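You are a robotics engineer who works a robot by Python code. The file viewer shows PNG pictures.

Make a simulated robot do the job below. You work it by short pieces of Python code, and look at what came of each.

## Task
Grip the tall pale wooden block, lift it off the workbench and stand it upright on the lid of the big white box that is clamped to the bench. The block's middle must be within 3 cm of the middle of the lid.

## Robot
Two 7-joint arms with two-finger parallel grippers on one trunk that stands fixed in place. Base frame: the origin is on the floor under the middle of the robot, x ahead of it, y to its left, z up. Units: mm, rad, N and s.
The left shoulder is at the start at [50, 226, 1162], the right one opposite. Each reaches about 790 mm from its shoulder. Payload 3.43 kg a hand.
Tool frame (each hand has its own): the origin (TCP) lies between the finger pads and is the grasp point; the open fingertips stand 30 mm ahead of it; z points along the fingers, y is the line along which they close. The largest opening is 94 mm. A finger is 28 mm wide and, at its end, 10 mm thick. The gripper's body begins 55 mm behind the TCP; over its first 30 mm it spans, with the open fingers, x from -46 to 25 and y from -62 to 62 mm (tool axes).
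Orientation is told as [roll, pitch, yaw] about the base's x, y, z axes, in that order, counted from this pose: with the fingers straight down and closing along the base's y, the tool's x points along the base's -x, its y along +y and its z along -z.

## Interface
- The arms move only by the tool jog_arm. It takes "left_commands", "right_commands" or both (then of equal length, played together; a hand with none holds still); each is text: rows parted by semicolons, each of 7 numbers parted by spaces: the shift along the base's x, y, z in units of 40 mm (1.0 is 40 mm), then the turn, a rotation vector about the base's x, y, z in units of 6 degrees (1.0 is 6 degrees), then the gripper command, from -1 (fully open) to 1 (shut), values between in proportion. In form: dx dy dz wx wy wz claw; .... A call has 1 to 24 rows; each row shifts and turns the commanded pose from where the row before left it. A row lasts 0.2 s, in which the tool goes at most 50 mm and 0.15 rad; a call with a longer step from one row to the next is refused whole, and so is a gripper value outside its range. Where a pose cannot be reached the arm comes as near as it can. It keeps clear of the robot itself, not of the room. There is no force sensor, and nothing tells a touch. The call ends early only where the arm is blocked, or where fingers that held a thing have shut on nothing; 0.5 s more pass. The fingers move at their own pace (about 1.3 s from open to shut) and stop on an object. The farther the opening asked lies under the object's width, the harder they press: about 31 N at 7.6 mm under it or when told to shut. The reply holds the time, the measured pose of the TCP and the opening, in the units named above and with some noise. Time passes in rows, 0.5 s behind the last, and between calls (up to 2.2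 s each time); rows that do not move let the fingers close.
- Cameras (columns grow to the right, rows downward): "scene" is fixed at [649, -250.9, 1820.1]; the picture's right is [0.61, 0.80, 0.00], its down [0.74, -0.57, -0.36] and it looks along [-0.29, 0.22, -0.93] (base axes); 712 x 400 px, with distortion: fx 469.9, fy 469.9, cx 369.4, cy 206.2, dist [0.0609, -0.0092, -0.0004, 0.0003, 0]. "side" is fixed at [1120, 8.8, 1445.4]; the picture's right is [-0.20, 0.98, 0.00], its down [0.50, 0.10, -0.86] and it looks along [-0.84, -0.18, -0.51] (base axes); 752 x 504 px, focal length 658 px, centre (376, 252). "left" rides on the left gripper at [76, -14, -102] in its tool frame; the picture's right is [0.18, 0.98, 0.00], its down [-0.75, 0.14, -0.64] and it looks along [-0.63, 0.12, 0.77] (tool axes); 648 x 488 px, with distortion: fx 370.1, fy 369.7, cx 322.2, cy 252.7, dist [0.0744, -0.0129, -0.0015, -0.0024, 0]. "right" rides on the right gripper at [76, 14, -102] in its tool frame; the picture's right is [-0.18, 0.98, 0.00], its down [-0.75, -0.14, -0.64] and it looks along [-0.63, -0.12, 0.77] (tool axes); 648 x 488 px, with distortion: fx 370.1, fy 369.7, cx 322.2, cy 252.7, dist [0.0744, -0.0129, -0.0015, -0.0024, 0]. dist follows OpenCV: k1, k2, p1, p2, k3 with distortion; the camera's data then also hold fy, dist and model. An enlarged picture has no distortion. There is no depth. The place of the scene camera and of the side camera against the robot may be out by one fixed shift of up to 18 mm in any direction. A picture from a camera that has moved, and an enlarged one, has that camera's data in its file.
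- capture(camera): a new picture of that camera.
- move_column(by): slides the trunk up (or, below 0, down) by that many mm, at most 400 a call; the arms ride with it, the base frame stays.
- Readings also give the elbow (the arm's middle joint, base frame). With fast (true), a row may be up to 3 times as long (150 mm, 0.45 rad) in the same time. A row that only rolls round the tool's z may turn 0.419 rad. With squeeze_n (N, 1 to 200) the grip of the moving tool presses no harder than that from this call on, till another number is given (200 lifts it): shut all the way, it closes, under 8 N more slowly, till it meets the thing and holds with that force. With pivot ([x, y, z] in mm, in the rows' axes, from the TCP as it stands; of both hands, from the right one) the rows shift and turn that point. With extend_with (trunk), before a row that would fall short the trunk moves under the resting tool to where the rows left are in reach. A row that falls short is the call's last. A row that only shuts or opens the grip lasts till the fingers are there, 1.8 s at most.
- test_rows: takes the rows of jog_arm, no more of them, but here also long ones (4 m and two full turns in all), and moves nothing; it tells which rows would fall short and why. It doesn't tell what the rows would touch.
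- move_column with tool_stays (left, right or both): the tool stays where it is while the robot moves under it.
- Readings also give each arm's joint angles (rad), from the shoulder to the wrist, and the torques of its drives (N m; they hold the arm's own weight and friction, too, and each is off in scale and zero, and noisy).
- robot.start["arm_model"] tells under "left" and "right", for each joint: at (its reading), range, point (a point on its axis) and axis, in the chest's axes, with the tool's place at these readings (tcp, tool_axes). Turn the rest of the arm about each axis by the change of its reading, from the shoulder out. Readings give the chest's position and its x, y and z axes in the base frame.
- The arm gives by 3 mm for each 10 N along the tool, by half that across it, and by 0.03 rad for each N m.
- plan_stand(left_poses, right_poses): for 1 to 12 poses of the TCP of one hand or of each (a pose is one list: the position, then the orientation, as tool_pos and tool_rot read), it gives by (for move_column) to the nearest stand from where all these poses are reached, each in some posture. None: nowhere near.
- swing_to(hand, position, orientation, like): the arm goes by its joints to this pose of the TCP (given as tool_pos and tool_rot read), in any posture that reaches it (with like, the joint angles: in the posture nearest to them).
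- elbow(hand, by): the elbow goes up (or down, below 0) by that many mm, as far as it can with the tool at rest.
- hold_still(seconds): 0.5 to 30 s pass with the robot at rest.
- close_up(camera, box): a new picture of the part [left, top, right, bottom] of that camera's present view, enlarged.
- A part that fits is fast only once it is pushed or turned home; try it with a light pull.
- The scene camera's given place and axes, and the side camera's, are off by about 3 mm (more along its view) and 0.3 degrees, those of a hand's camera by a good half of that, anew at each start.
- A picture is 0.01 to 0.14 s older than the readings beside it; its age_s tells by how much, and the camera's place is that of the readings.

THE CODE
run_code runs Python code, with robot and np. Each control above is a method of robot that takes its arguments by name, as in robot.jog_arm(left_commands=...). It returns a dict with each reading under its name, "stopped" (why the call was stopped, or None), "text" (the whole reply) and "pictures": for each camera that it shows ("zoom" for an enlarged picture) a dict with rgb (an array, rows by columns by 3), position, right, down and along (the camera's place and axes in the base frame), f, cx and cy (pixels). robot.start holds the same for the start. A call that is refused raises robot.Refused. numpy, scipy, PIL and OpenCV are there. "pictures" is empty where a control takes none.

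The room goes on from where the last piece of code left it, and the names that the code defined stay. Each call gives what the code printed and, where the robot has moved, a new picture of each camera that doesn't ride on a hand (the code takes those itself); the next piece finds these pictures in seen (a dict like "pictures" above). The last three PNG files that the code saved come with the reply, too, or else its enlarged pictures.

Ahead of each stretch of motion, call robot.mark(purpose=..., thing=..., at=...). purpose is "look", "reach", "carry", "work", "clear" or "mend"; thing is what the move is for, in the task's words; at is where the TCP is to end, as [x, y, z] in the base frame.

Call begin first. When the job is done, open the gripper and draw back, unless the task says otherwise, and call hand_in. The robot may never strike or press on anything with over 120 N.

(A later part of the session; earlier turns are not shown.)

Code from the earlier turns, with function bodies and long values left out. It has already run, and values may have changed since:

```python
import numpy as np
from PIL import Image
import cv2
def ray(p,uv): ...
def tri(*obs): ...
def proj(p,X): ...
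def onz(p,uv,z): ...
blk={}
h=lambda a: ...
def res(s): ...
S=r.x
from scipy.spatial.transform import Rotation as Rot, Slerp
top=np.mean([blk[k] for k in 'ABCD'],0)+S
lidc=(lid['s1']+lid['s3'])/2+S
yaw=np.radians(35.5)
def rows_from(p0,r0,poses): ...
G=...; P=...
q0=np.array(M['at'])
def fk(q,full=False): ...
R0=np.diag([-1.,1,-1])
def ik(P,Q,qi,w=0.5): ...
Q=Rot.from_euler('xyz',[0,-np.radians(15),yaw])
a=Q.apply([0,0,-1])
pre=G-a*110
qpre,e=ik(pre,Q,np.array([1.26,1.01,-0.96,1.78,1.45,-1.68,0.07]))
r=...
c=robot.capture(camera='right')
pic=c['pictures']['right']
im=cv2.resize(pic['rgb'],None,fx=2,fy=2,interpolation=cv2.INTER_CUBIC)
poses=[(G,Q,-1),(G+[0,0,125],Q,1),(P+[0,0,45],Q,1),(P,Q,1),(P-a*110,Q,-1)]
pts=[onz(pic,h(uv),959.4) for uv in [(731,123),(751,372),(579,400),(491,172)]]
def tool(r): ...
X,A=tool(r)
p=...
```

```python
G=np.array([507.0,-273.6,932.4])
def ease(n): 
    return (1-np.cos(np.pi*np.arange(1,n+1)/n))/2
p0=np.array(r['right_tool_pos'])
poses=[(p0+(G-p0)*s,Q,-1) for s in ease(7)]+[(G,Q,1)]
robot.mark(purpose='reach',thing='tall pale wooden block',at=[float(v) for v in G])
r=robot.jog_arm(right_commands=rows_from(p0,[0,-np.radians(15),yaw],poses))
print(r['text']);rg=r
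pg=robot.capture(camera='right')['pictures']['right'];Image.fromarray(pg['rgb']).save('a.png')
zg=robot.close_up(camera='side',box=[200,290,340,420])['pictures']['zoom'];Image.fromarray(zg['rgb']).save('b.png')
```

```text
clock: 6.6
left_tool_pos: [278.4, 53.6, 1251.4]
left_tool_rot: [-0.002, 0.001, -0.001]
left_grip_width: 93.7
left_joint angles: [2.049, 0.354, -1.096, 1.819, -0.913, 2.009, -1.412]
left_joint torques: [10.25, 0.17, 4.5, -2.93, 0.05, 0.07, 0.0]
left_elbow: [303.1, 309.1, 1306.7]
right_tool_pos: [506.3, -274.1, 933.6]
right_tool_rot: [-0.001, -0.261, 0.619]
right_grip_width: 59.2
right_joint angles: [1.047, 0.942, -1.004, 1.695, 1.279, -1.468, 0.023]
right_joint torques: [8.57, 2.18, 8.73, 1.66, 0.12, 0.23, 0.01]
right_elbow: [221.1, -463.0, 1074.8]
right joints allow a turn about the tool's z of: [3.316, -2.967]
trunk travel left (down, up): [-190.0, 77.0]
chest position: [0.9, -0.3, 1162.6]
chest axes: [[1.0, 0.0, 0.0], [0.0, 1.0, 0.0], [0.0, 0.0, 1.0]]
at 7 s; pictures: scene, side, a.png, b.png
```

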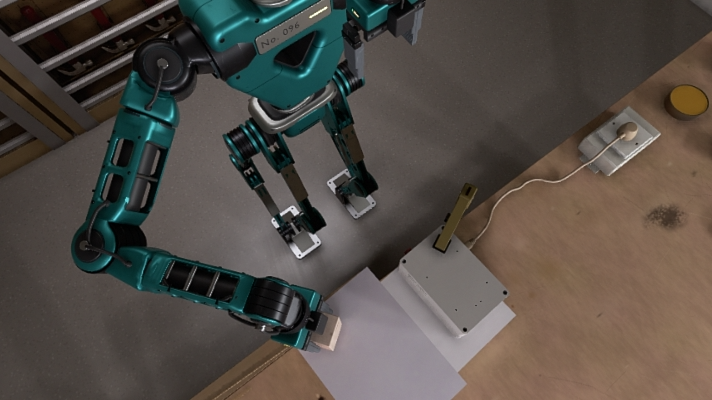

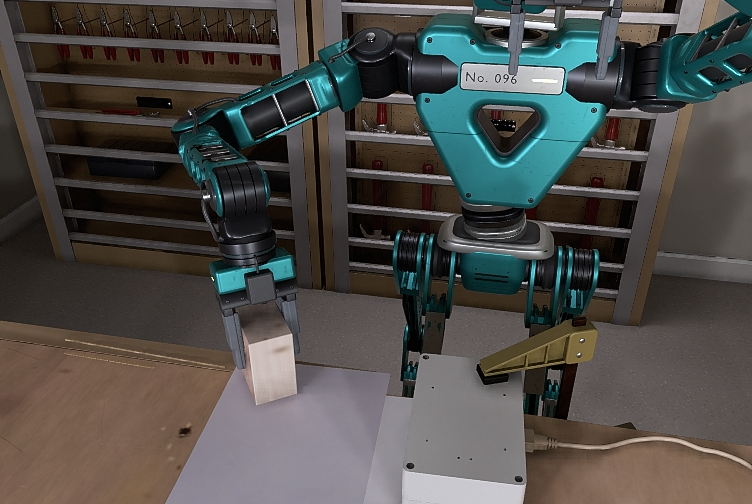

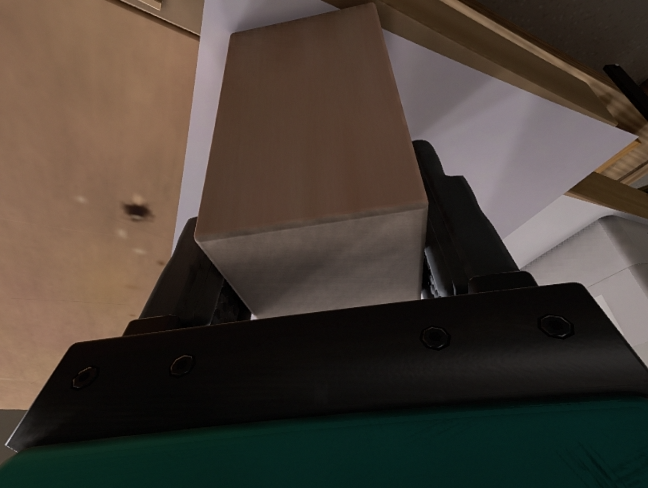

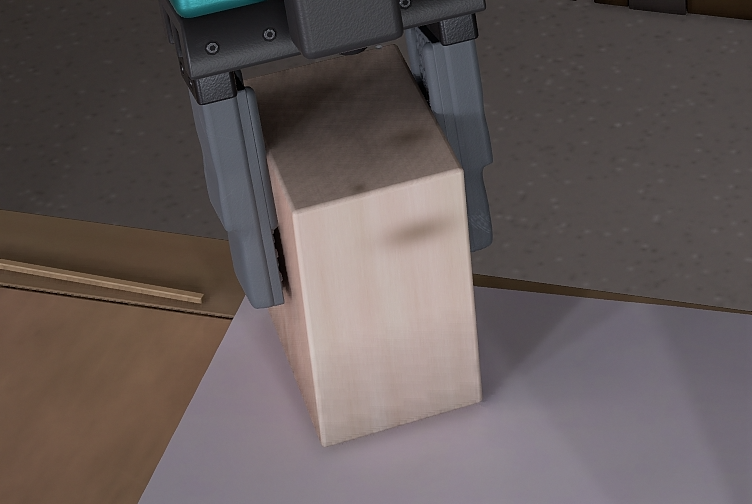

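```python
c=robot.capture(camera='right');print({k:v for k,v in c.items() if k!='pictures'})
pg=c['pictures']['right'];Image.fromarray((255*(cv2.resize(pg['rgb'],None,fx=2,fy=2,interpolation=cv2.INTER_CUBIC)/255.)**0.6).astype(np.uint8)).save('a.png')
zg=robot.close_up(camera='side',box=[200,290,340,420])['pictures']['zoom'];Image.fromarray(zg['rgb']).save('b.png')
zs=robot.close_up(camera='scene',box=[265,285,365,365])['pictures']['zoom'];Image.fromarray(zs['rgb']).save('c.png')
```

```text
{'stopped': None, 'text': 'taken', 'taken': ''}
at 7 s; pictures: a.png, b.png, c.png
```

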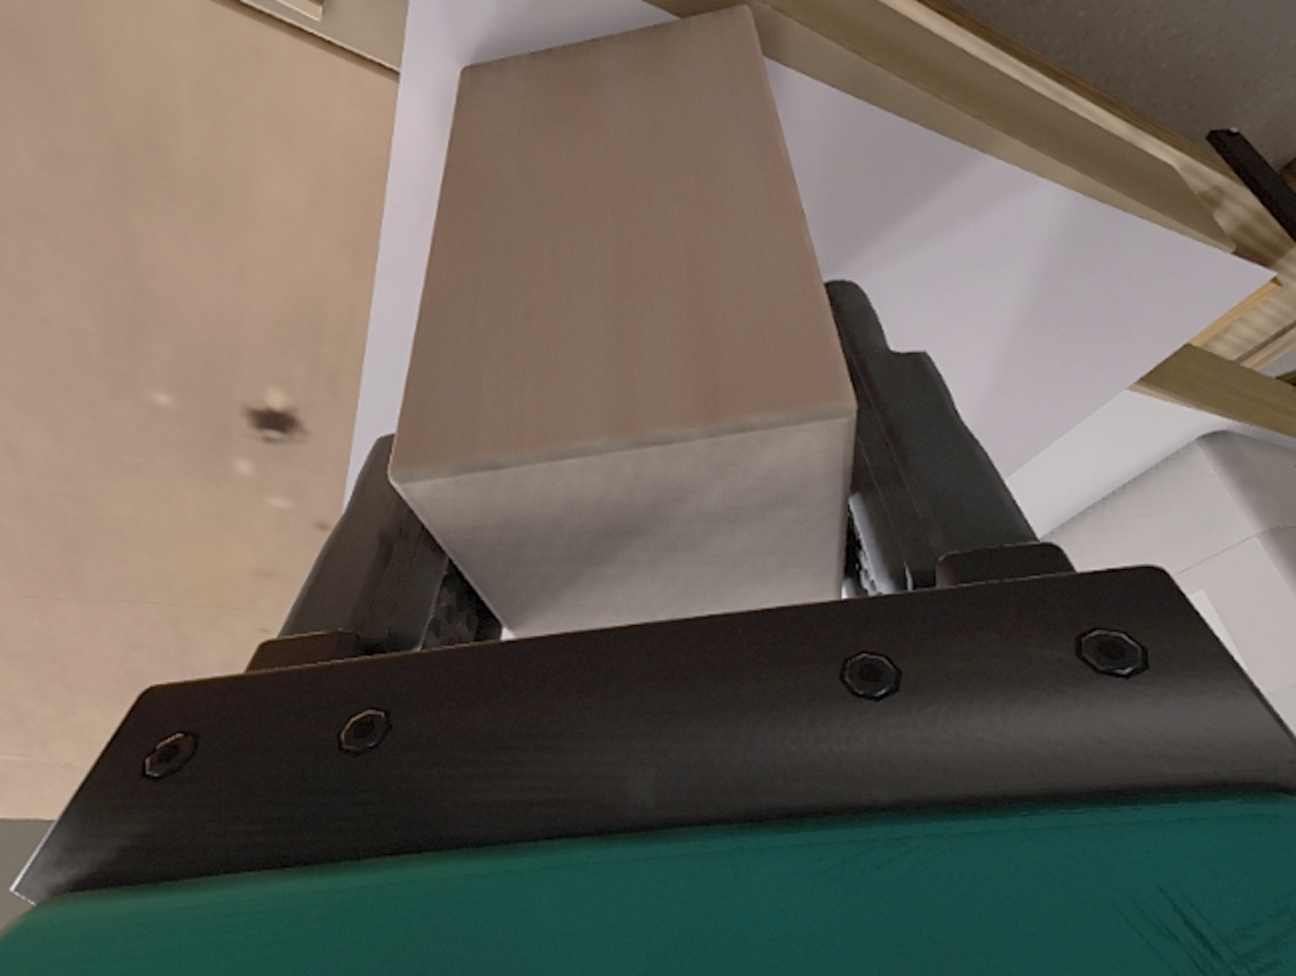

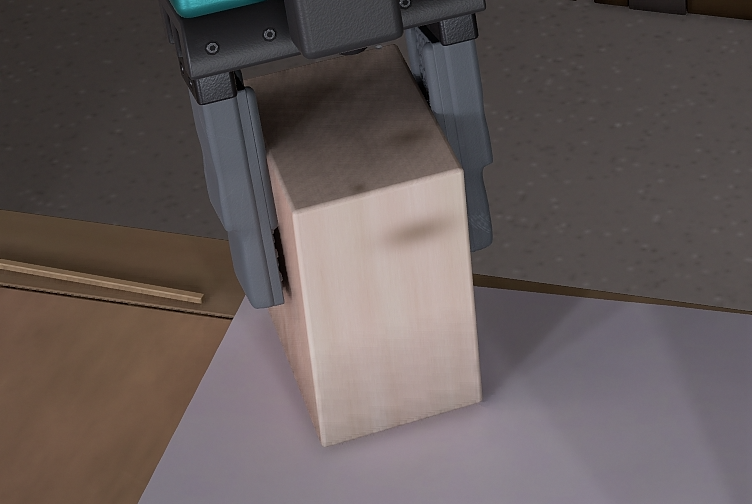

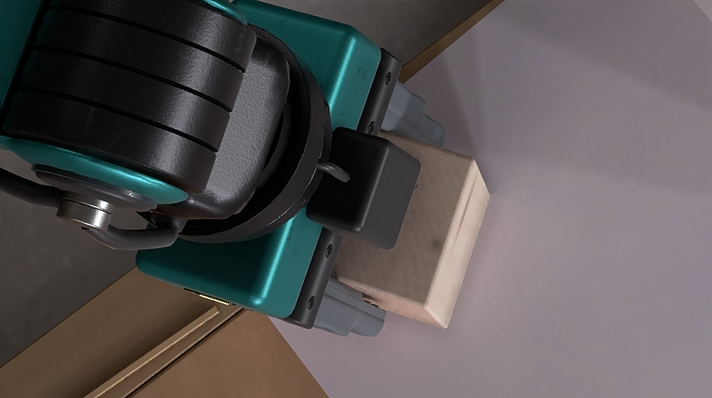

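```python
X,A=tool(rg)
for uv,z in [((389,478),959),((857,408),959),((461,68),863),((749,5),863)]:
    W=onz(pg,h(uv),z);print(W,A.T@(W-X))
for uv in [(1003,328),(890,349),(403,359),(394,434)]:
    o,d=ray(pg,h(uv));o=A.T@(o-X);d=A.T@d;print(uv,o+d*(12-o[0])/d[0])
for n,u,v in [('B',(476,159),(462,169)),('C',(426,305),(294,211)),('Cb',(447,329),(324,447)),('Bb',(490,194),(481,401))]:
    W,e=tri((zs,u),(zg,v));print(n,W+S,W-blk[n],A.T@(W+S-X))
```

```text
[ 489.96 -315.92  959.  ] [ 29.75 -24.62 -34.21]
[ 459.72 -272.94  959.  ] [ 29.45  27.94 -34.18]
[ 490.67 -315.87  863.  ] [ 53.93 -24.9   58.69]
[ 459.91 -272.32  863.  ] [53.72 28.43 58.7 ]
(1003, 328) [12.   58.67  6.43]
(890, 349) [12.   41.57  6.  ]
(403, 359) [ 12.   -47.57  32.49]
(394, 434) [ 12.   -42.01   4.62]
B [ 521.7  -224.48  960.18] [-0.58  1.29  0.59] [-46.79  31.46 -15.04]
C [ 552.13 -268.44  960.2 ] [-0.86  1.45  0.37] [-46.1 -22.  -15.2]
Cb [ 553.27 -268.32  863.45] [-0.63  0.89  0.04] [-22.09 -22.47  78.53]
Bb [ 521.72 -224.66  863.08] [-0.61  0.94  0.53] [-21.66  31.4   78.74]
at 7 s; pictures: none, as the robot has not moved
```

```python
def show(z,name,g=0.6,k=2):
    Image.fromarray((255*(np.clip(cv2.resize(z['rgb'],None,fx=k,fy=k,interpolation=cv2.INTER_CUBIC),0,255)/255.)**g).astype(np.uint8)).save(name)
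y1=robot.close_up(camera='scene',box=[290,300,345,360])['pictures']['zoom'];show(y1,'a.png')
y2=robot.close_up(camera='side',box=[215,295,315,380])['pictures']['zoom'];show(y2,'b.png')
y3=robot.close_up(camera='left',box=[0,110,150,240])['pictures']['zoom'];show(y3,'c.png')
print(y1['f'],y2['f'],y1['age_s'])
```

```text
3141.1 3901.0 0.126
at 7 s; pictures: a.png, b.png, c.png
```

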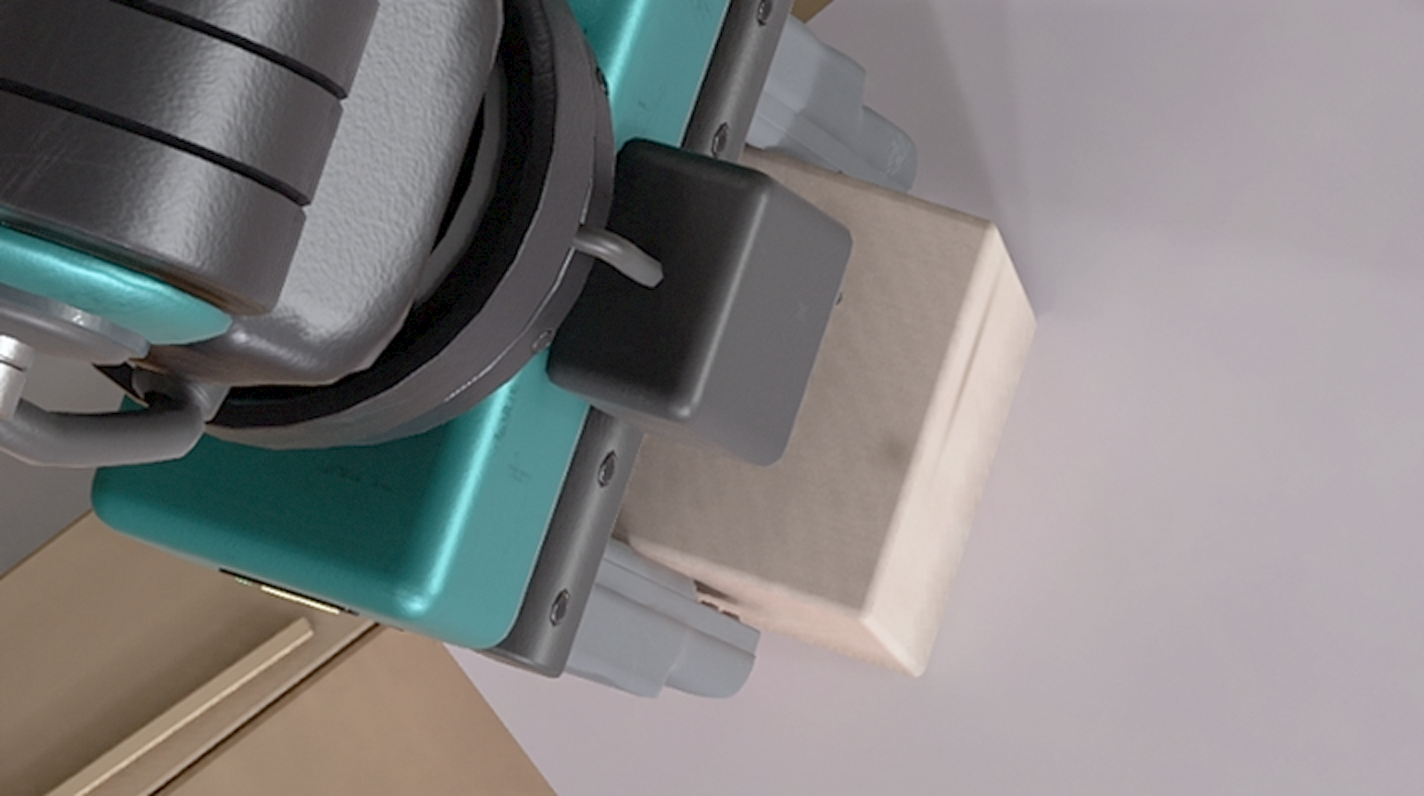

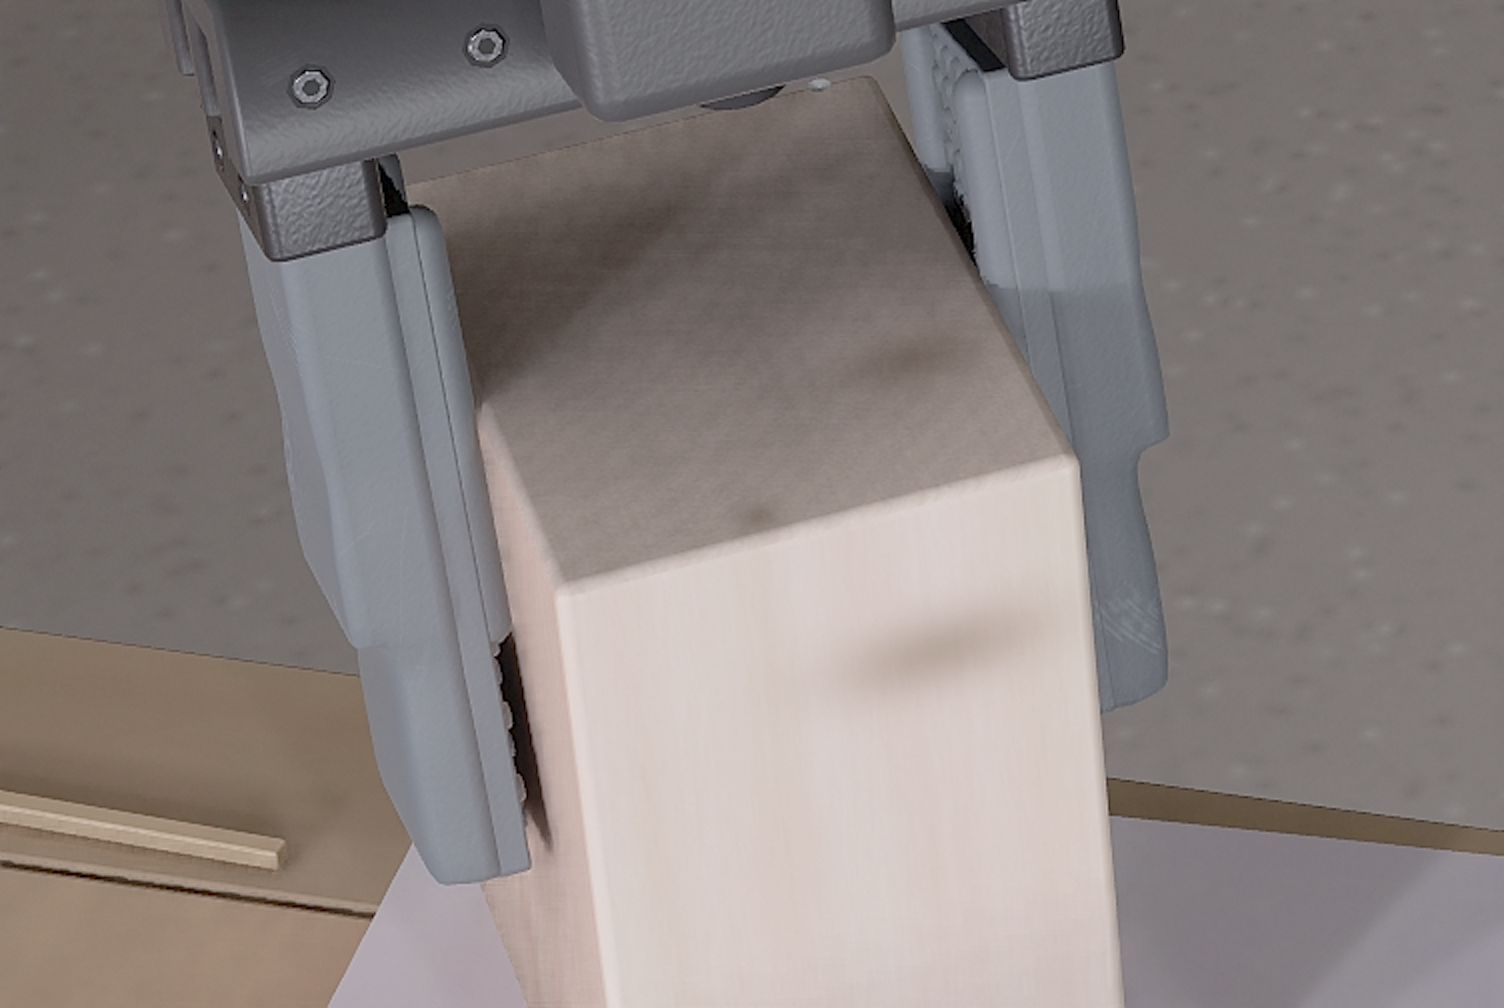

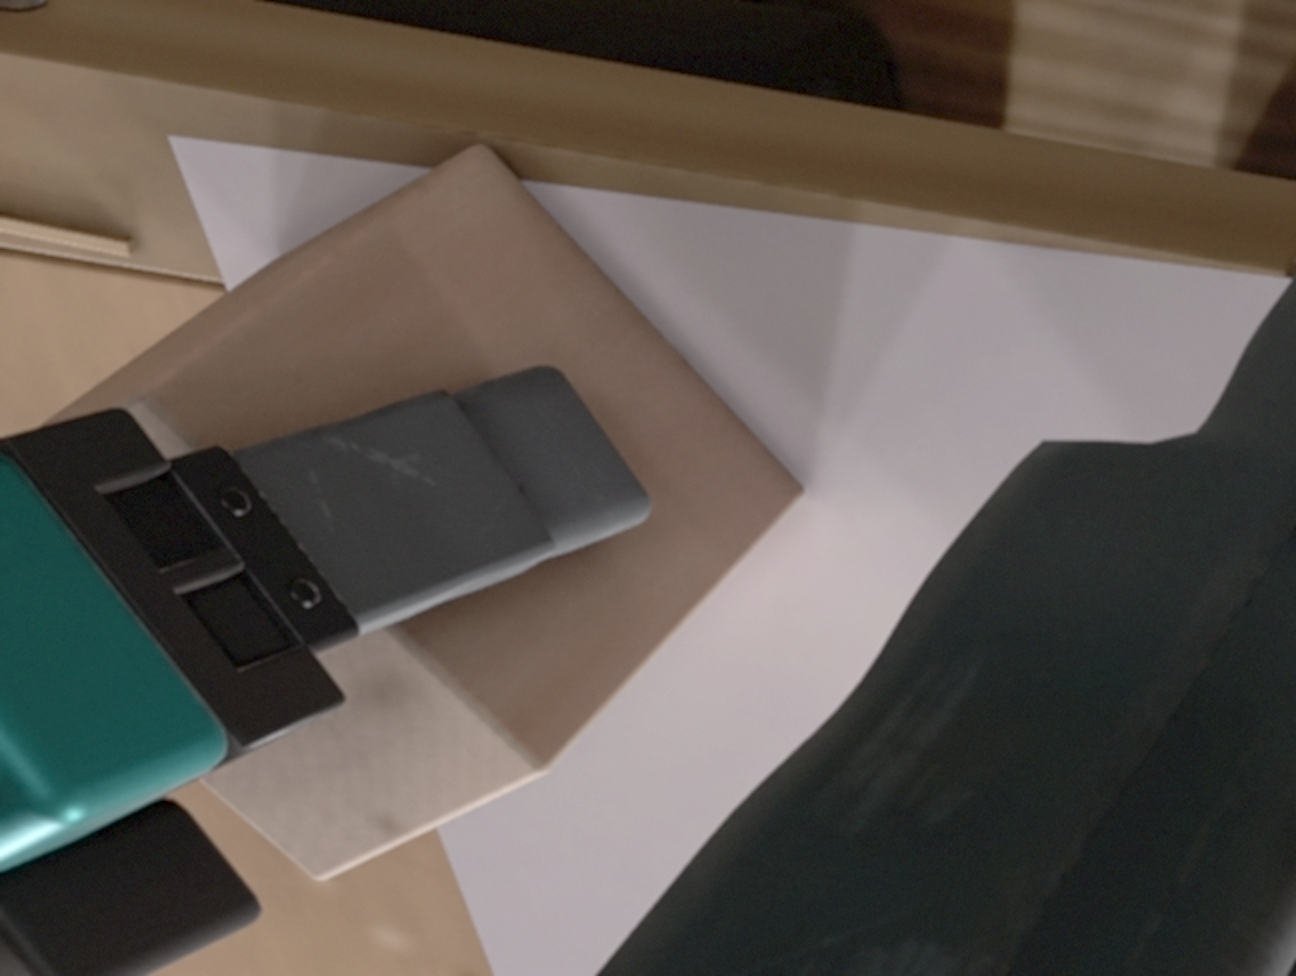

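```python
p0=np.array(rg['right_tool_pos'])
dz=lidc[2]-863.0
P=np.array([592.0,-9.0,p0[2]+dz]);print(P)
E=P+[0,0,16]
cp=np.array([p0,p0+[0,0,110],p0+[0,10,165],E+[-5,-20,50],E])
from math import comb
def bez(cp,t):
    n=len(cp)-1;return sum(comb(n,i)*(1-t)**(n-i)*t**i*cp[i] for i in range(n+1))
ts=np.linspace(0,1,400);C=np.array([bez(cp,t) for t in ts]);L=np.r_[0,np.cumsum(np.linalg.norm(np.diff(C,axis=0),axis=1))]
path=[bez(cp,np.interp(s*L[-1],L,ts)) for s in ease(19)]
print(np.array(path).round())
assert all(p[2]>P[2]+15 for p in path if p[1]>-190)
rows=rows_from(p0,[0,-np.radians(15),yaw],[(p,Q,1) for p in path])
t=robot.test_rows(right_commands=rows)['text'];print(t)
if 'every row' in t:
    robot.mark(purpose='carry',thing='tall pale wooden block',at=[float(v) for v in P])
    r=robot.jog_arm(right_commands=rows);print(r['text'])
    pc=robot.capture(camera='right')['pictures']['right'];show(pc,'a.png')
    w1=robot.close_up(camera='side',box=[380,300,580,490])['pictures']['zoom'];show(w1,'b.png',.8)
    w2=robot.close_up(camera='left',box=[170,160,370,320])['pictures']['zoom'];show(w2,'c.png',.7)
```

```text
[ 592.     -9.   1011.83]
[[ 506. -274.  936.]
 [ 506. -274.  944.]
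 [ 506. -274.  956.]
 [ 507. -273.  974.]
 [ 507. -270.  995.]
 [ 510. -262. 1018.]
 [ 515. -246. 1040.]
 [ 522. -222. 1055.]
 [ 531. -194. 1065.]
 [ 541. -164. 1069.]
 [ 551. -135. 1070.]
 [ 560. -107. 1068.]
 [ 569.  -81. 1064.]
 [ 576.  -58. 1058.]
 [ 583.  -39. 1051.]
 [ 587.  -24. 1044.]
 [ 590.  -15. 1036.]
 [ 592.  -10. 1030.]
 [ 592.   -9. 1028.]]
every row is in reach
clock: 10.9
left_tool_pos: [278.5, 53.6, 1251.3]
left_tool_rot: [-0.002, 0.001, -0.001]
left_grip_width: 93.7
left_joint angles: [2.051, 0.354, -1.094, 1.815, -0.911, 2.011, -1.412]
left_joint torques: [10.08, 0.56, 4.51, -2.95, 0.03, 0.05, -0.02]
left_elbow: [300.9, 314.4, 1301.1]
right_tool_pos: [592.2, -9.4, 1026.8]
right_tool_rot: [-0.001, -0.261, 0.619]
right_grip_width: 59.2
right_joint angles: [1.44, 0.103, -1.122, 1.042, 1.164, -1.616, 0.227]
right_joint torques: [12.57, -0.63, 7.94, 1.78, -0.01, 0.42, -0.06]
right_elbow: [352.3, -236.8, 1129.2]
right joints allow a turn about the tool's z of: [3.316, -3.142]
trunk travel left (down, up): [-190.0, 77.0]
chest position: [0.8, -0.2, 1160.8]
chest axes: [[1.0, 0.0, -0.0002], [0.0, 1.0, 0.0], [0.0002, 0.0, 1.0]]
at 11 s; pictures: scene, side, a.png, b.png, c.png
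```

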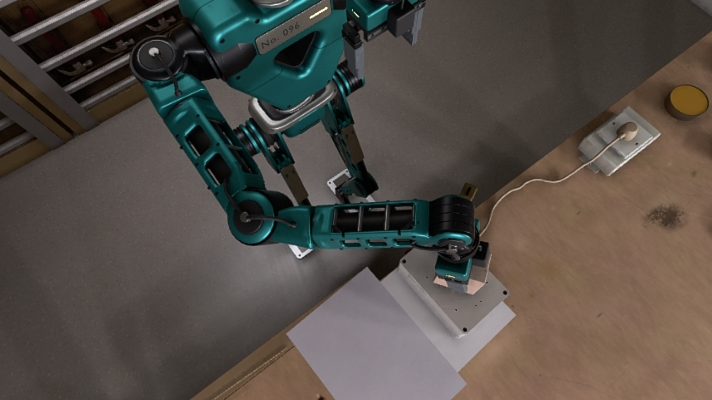

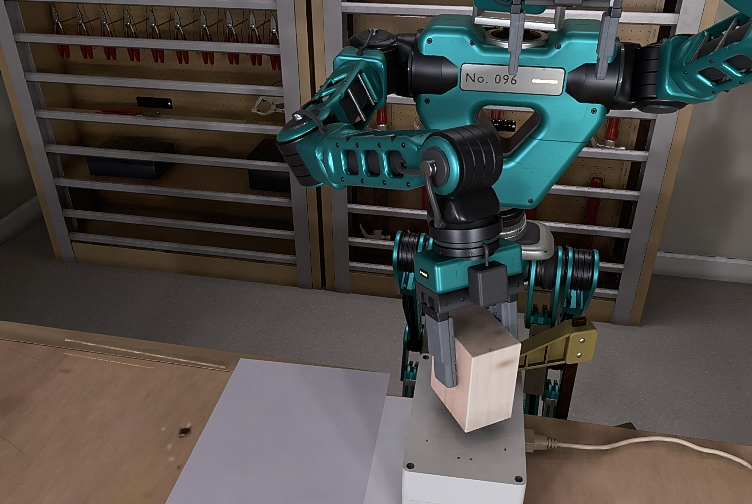

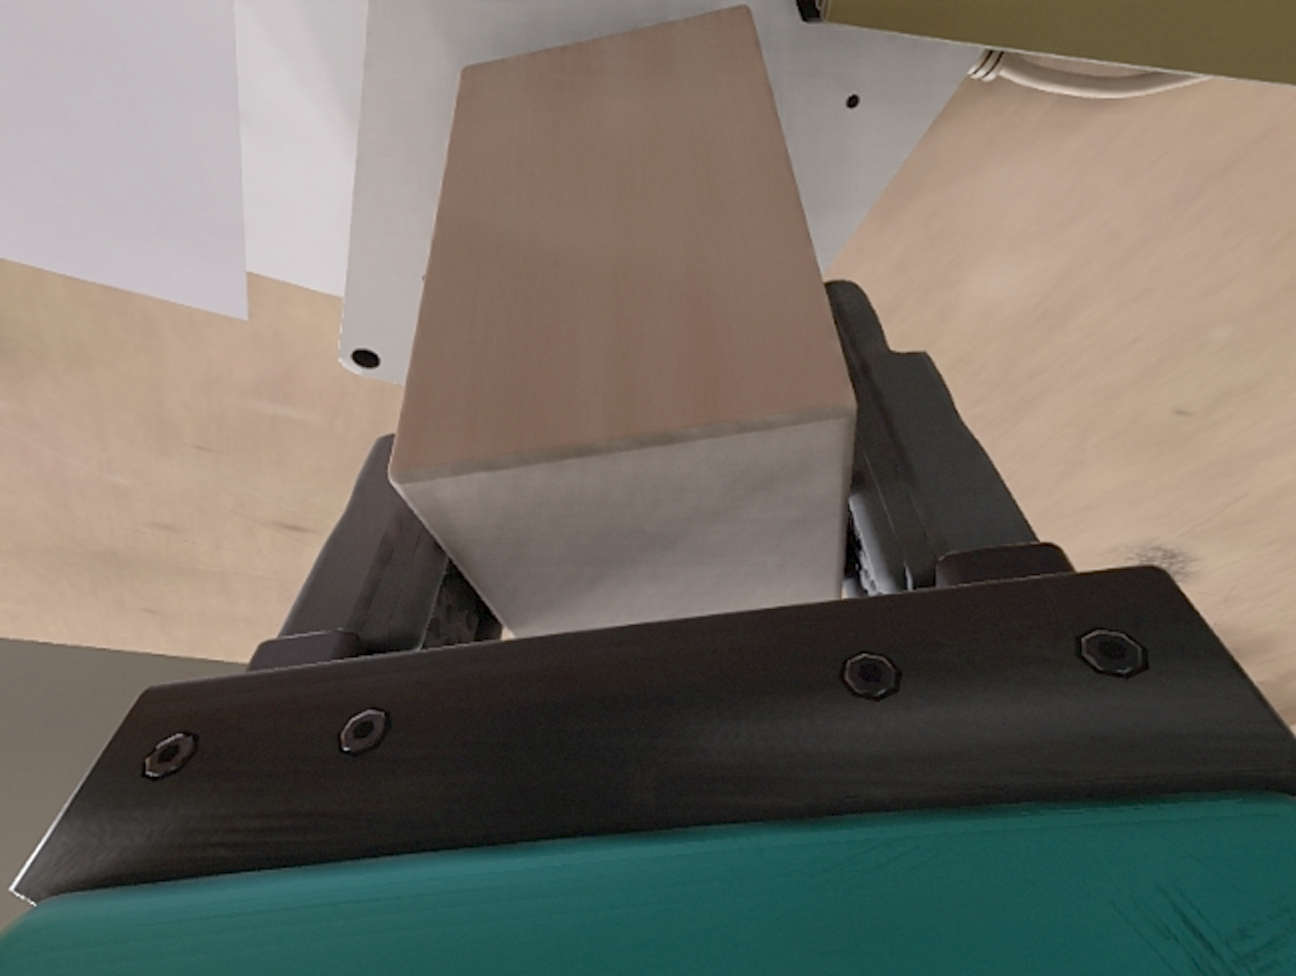

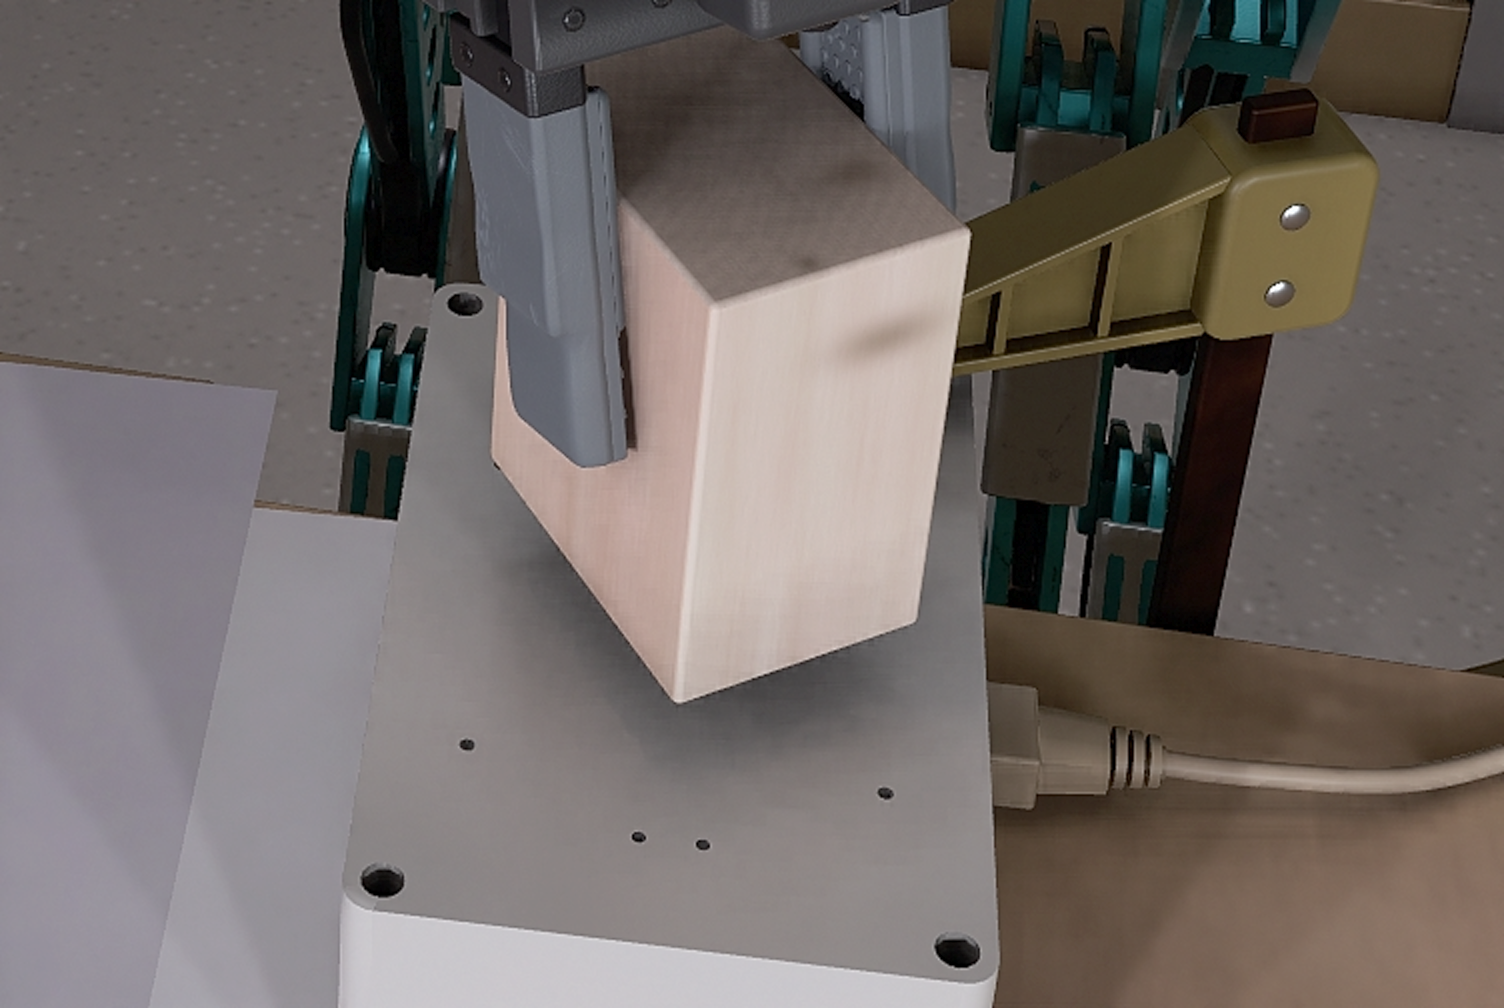

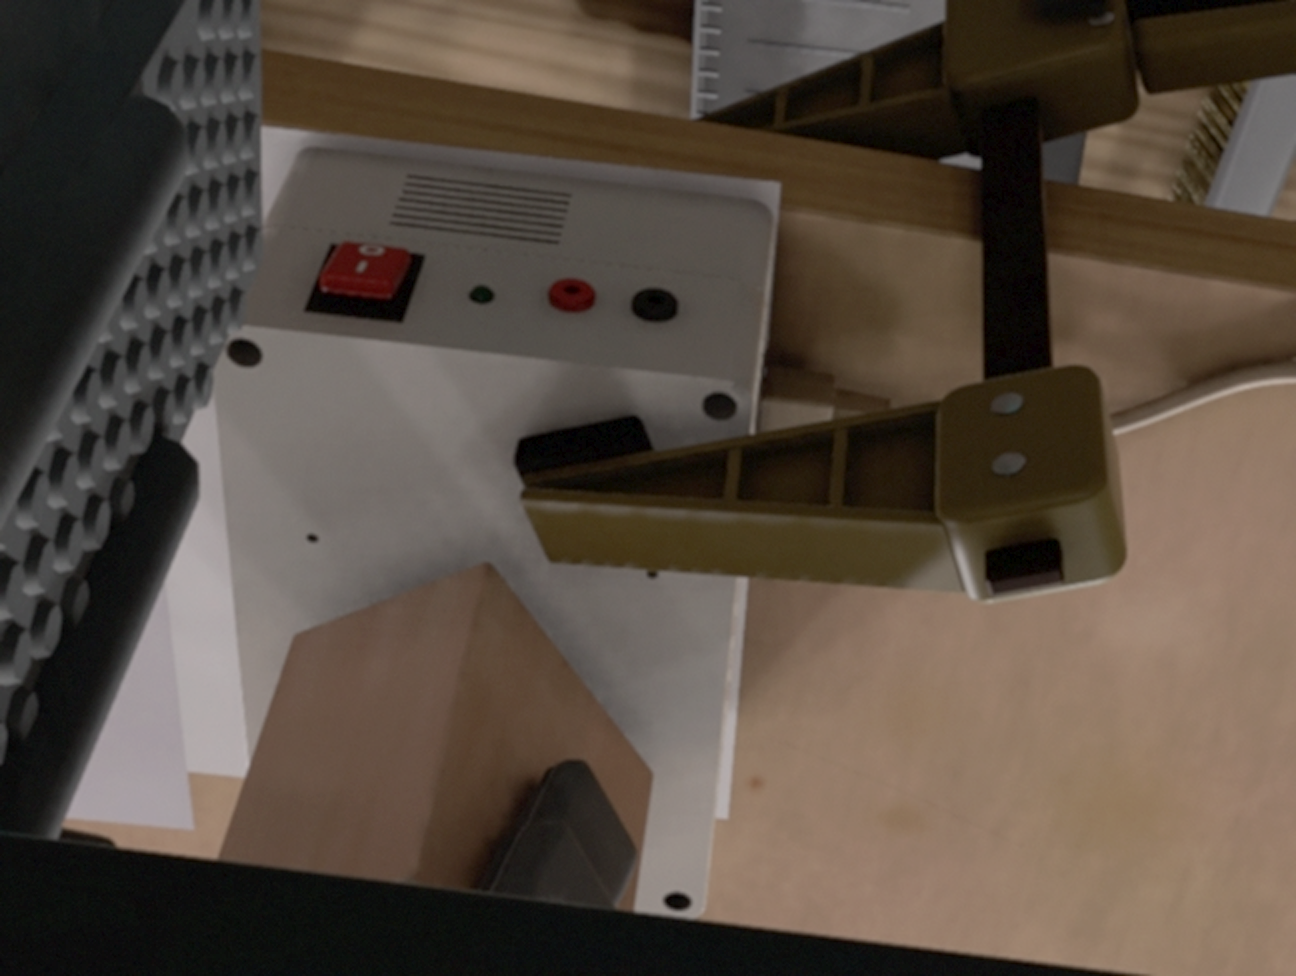

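```python
def sh(p):
    q=dict(p);q['position']=p['position']+S;return q
print('Db',tri((sh(w1),h((491,460))),(w2,h((293,634)))))
print('Bb',tri((sh(w1),h((917,623))),(w2,h((654,774)))))
print('s3',tri((sh(w1),h((957,949))),(w2,h((677,901)))))
print('s1',tri((sh(w1),h((464,303))),(w2,h((244,352)))))
w3=robot.close_up(camera='scene',box=[420,250,520,340])['pictures']['zoom'];show(w3,'a.png',1)
```

```text
Db (array([576.98, -47.65, 957.45]), [0.5, 0.5])
Bb (array([606.95,  40.01, 958.24]), [0.5, 0.5])
s3 (array([671.09,  50.84, 941.94]), [0.5, 0.5])
s1 (array([509.57, -61.92, 941.57]), [0.2, 0.2])
at 11 s; pictures: a.png
```

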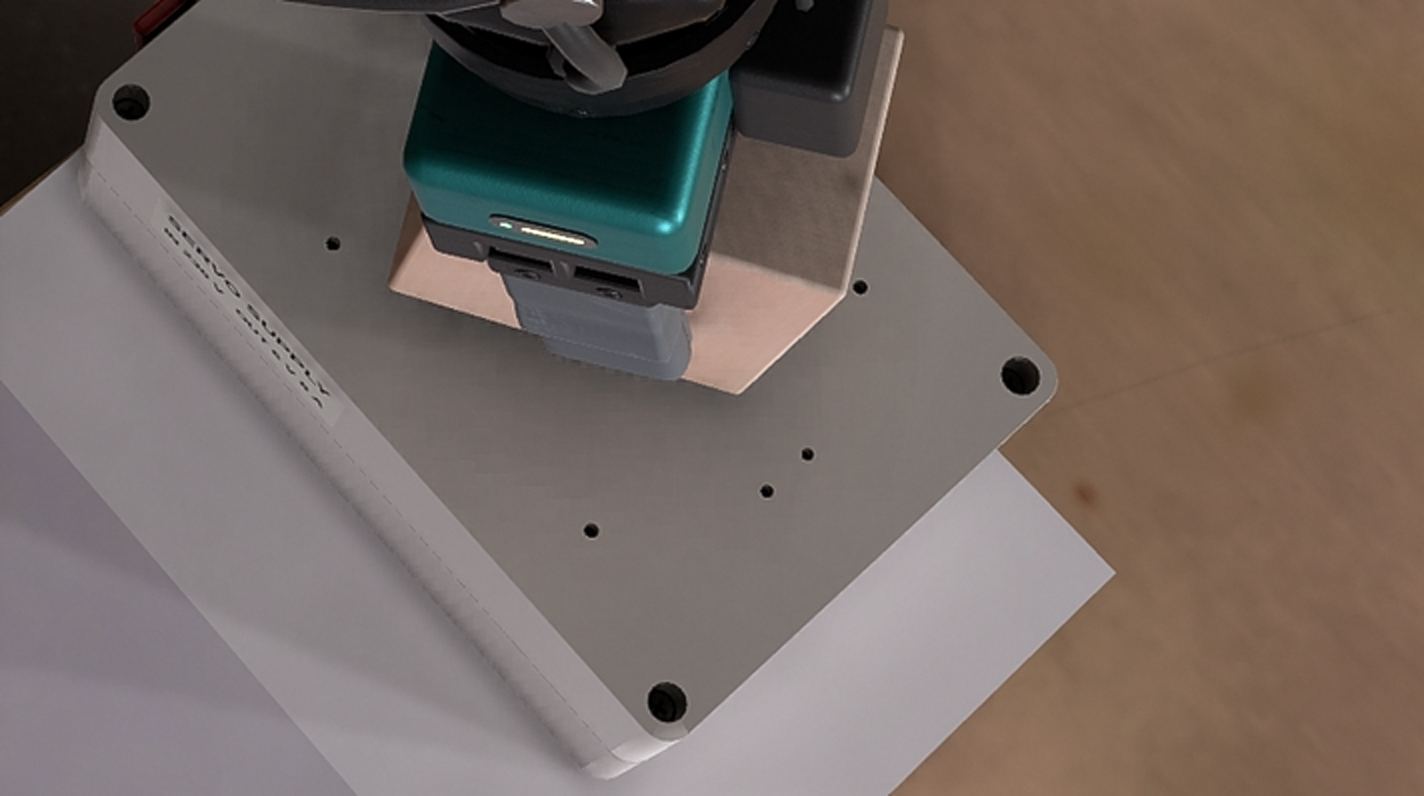

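```python
print('Cb',tri((sh(w1),h((678,704))),(sh(w3),h((739,395)))),'Db',tri((sh(w1),h((491,460))),(sh(w3),h((388,289)))))
p0=np.array(r['right_tool_pos']);P=p0+[0,0,-17.3]
robot.mark(purpose='carry',thing='tall pale wooden block',at=[float(v) for v in P])
r=robot.jog_arm(right_commands=rows_from(p0,[0,-np.radians(15),yaw],[(p0+(P-p0)*s,Q,1) for s in (0.22,0.52,0.77,0.92,1.0)]));print(r['text'])
pc=robot.capture(camera='right')['pictures']['right'];show(pc,'a.png')
w1=robot.close_up(camera='side',box=[380,300,580,490])['pictures']['zoom'];show(w1,'b.png',.8)
w3=robot.close_up(camera='scene',box=[420,250,520,340])['pictures']['zoom'];show(w3,'c.png',1)
```

```text
Cb (array([638.16,  -4.  , 958.28]), [0.8, 0.8]) Db (array([576.57, -47.77, 956.66]), [0.6, 0.6])
clock: 12.1
left_tool_pos: [278.3, 53.6, 1251.4]
left_tool_rot: [-0.002, 0.001, 0.001]
left_grip_width: 93.7
left_joint angles: [2.051, 0.354, -1.096, 1.819, -0.913, 2.009, -1.412]
left_joint torques: [10.35, 0.24, 4.59, -2.71, 0.02, 0.07, -0.01]
left_elbow: [308.0, 315.0, 1304.9]
right_tool_pos: [593.0, -9.0, 1011.3]
right_tool_rot: [0.001, -0.261, 0.619]
right_grip_width: 59.2
right_joint angles: [1.421, 0.112, -1.154, 1.047, 1.171, -1.58, 0.232]
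right_joint torques: [11.36, -1.17, 6.79, 1.58, 0.04, 0.32, -0.03]
right_elbow: [353.6, -237.7, 1124.7]
right joints allow a turn about the tool's z of: [3.316, -3.142]
trunk travel left (down, up): [-190.0, 77.0]
chest position: [0.4, 0.2, 1162.6]
chest axes: [[1.0, 0.0, 0.0001], [0.0, 1.0, 0.0], [-0.0001, 0.0, 1.0]]
at 12 s; pictures: scene, side, a.png, b.png, c.png
```

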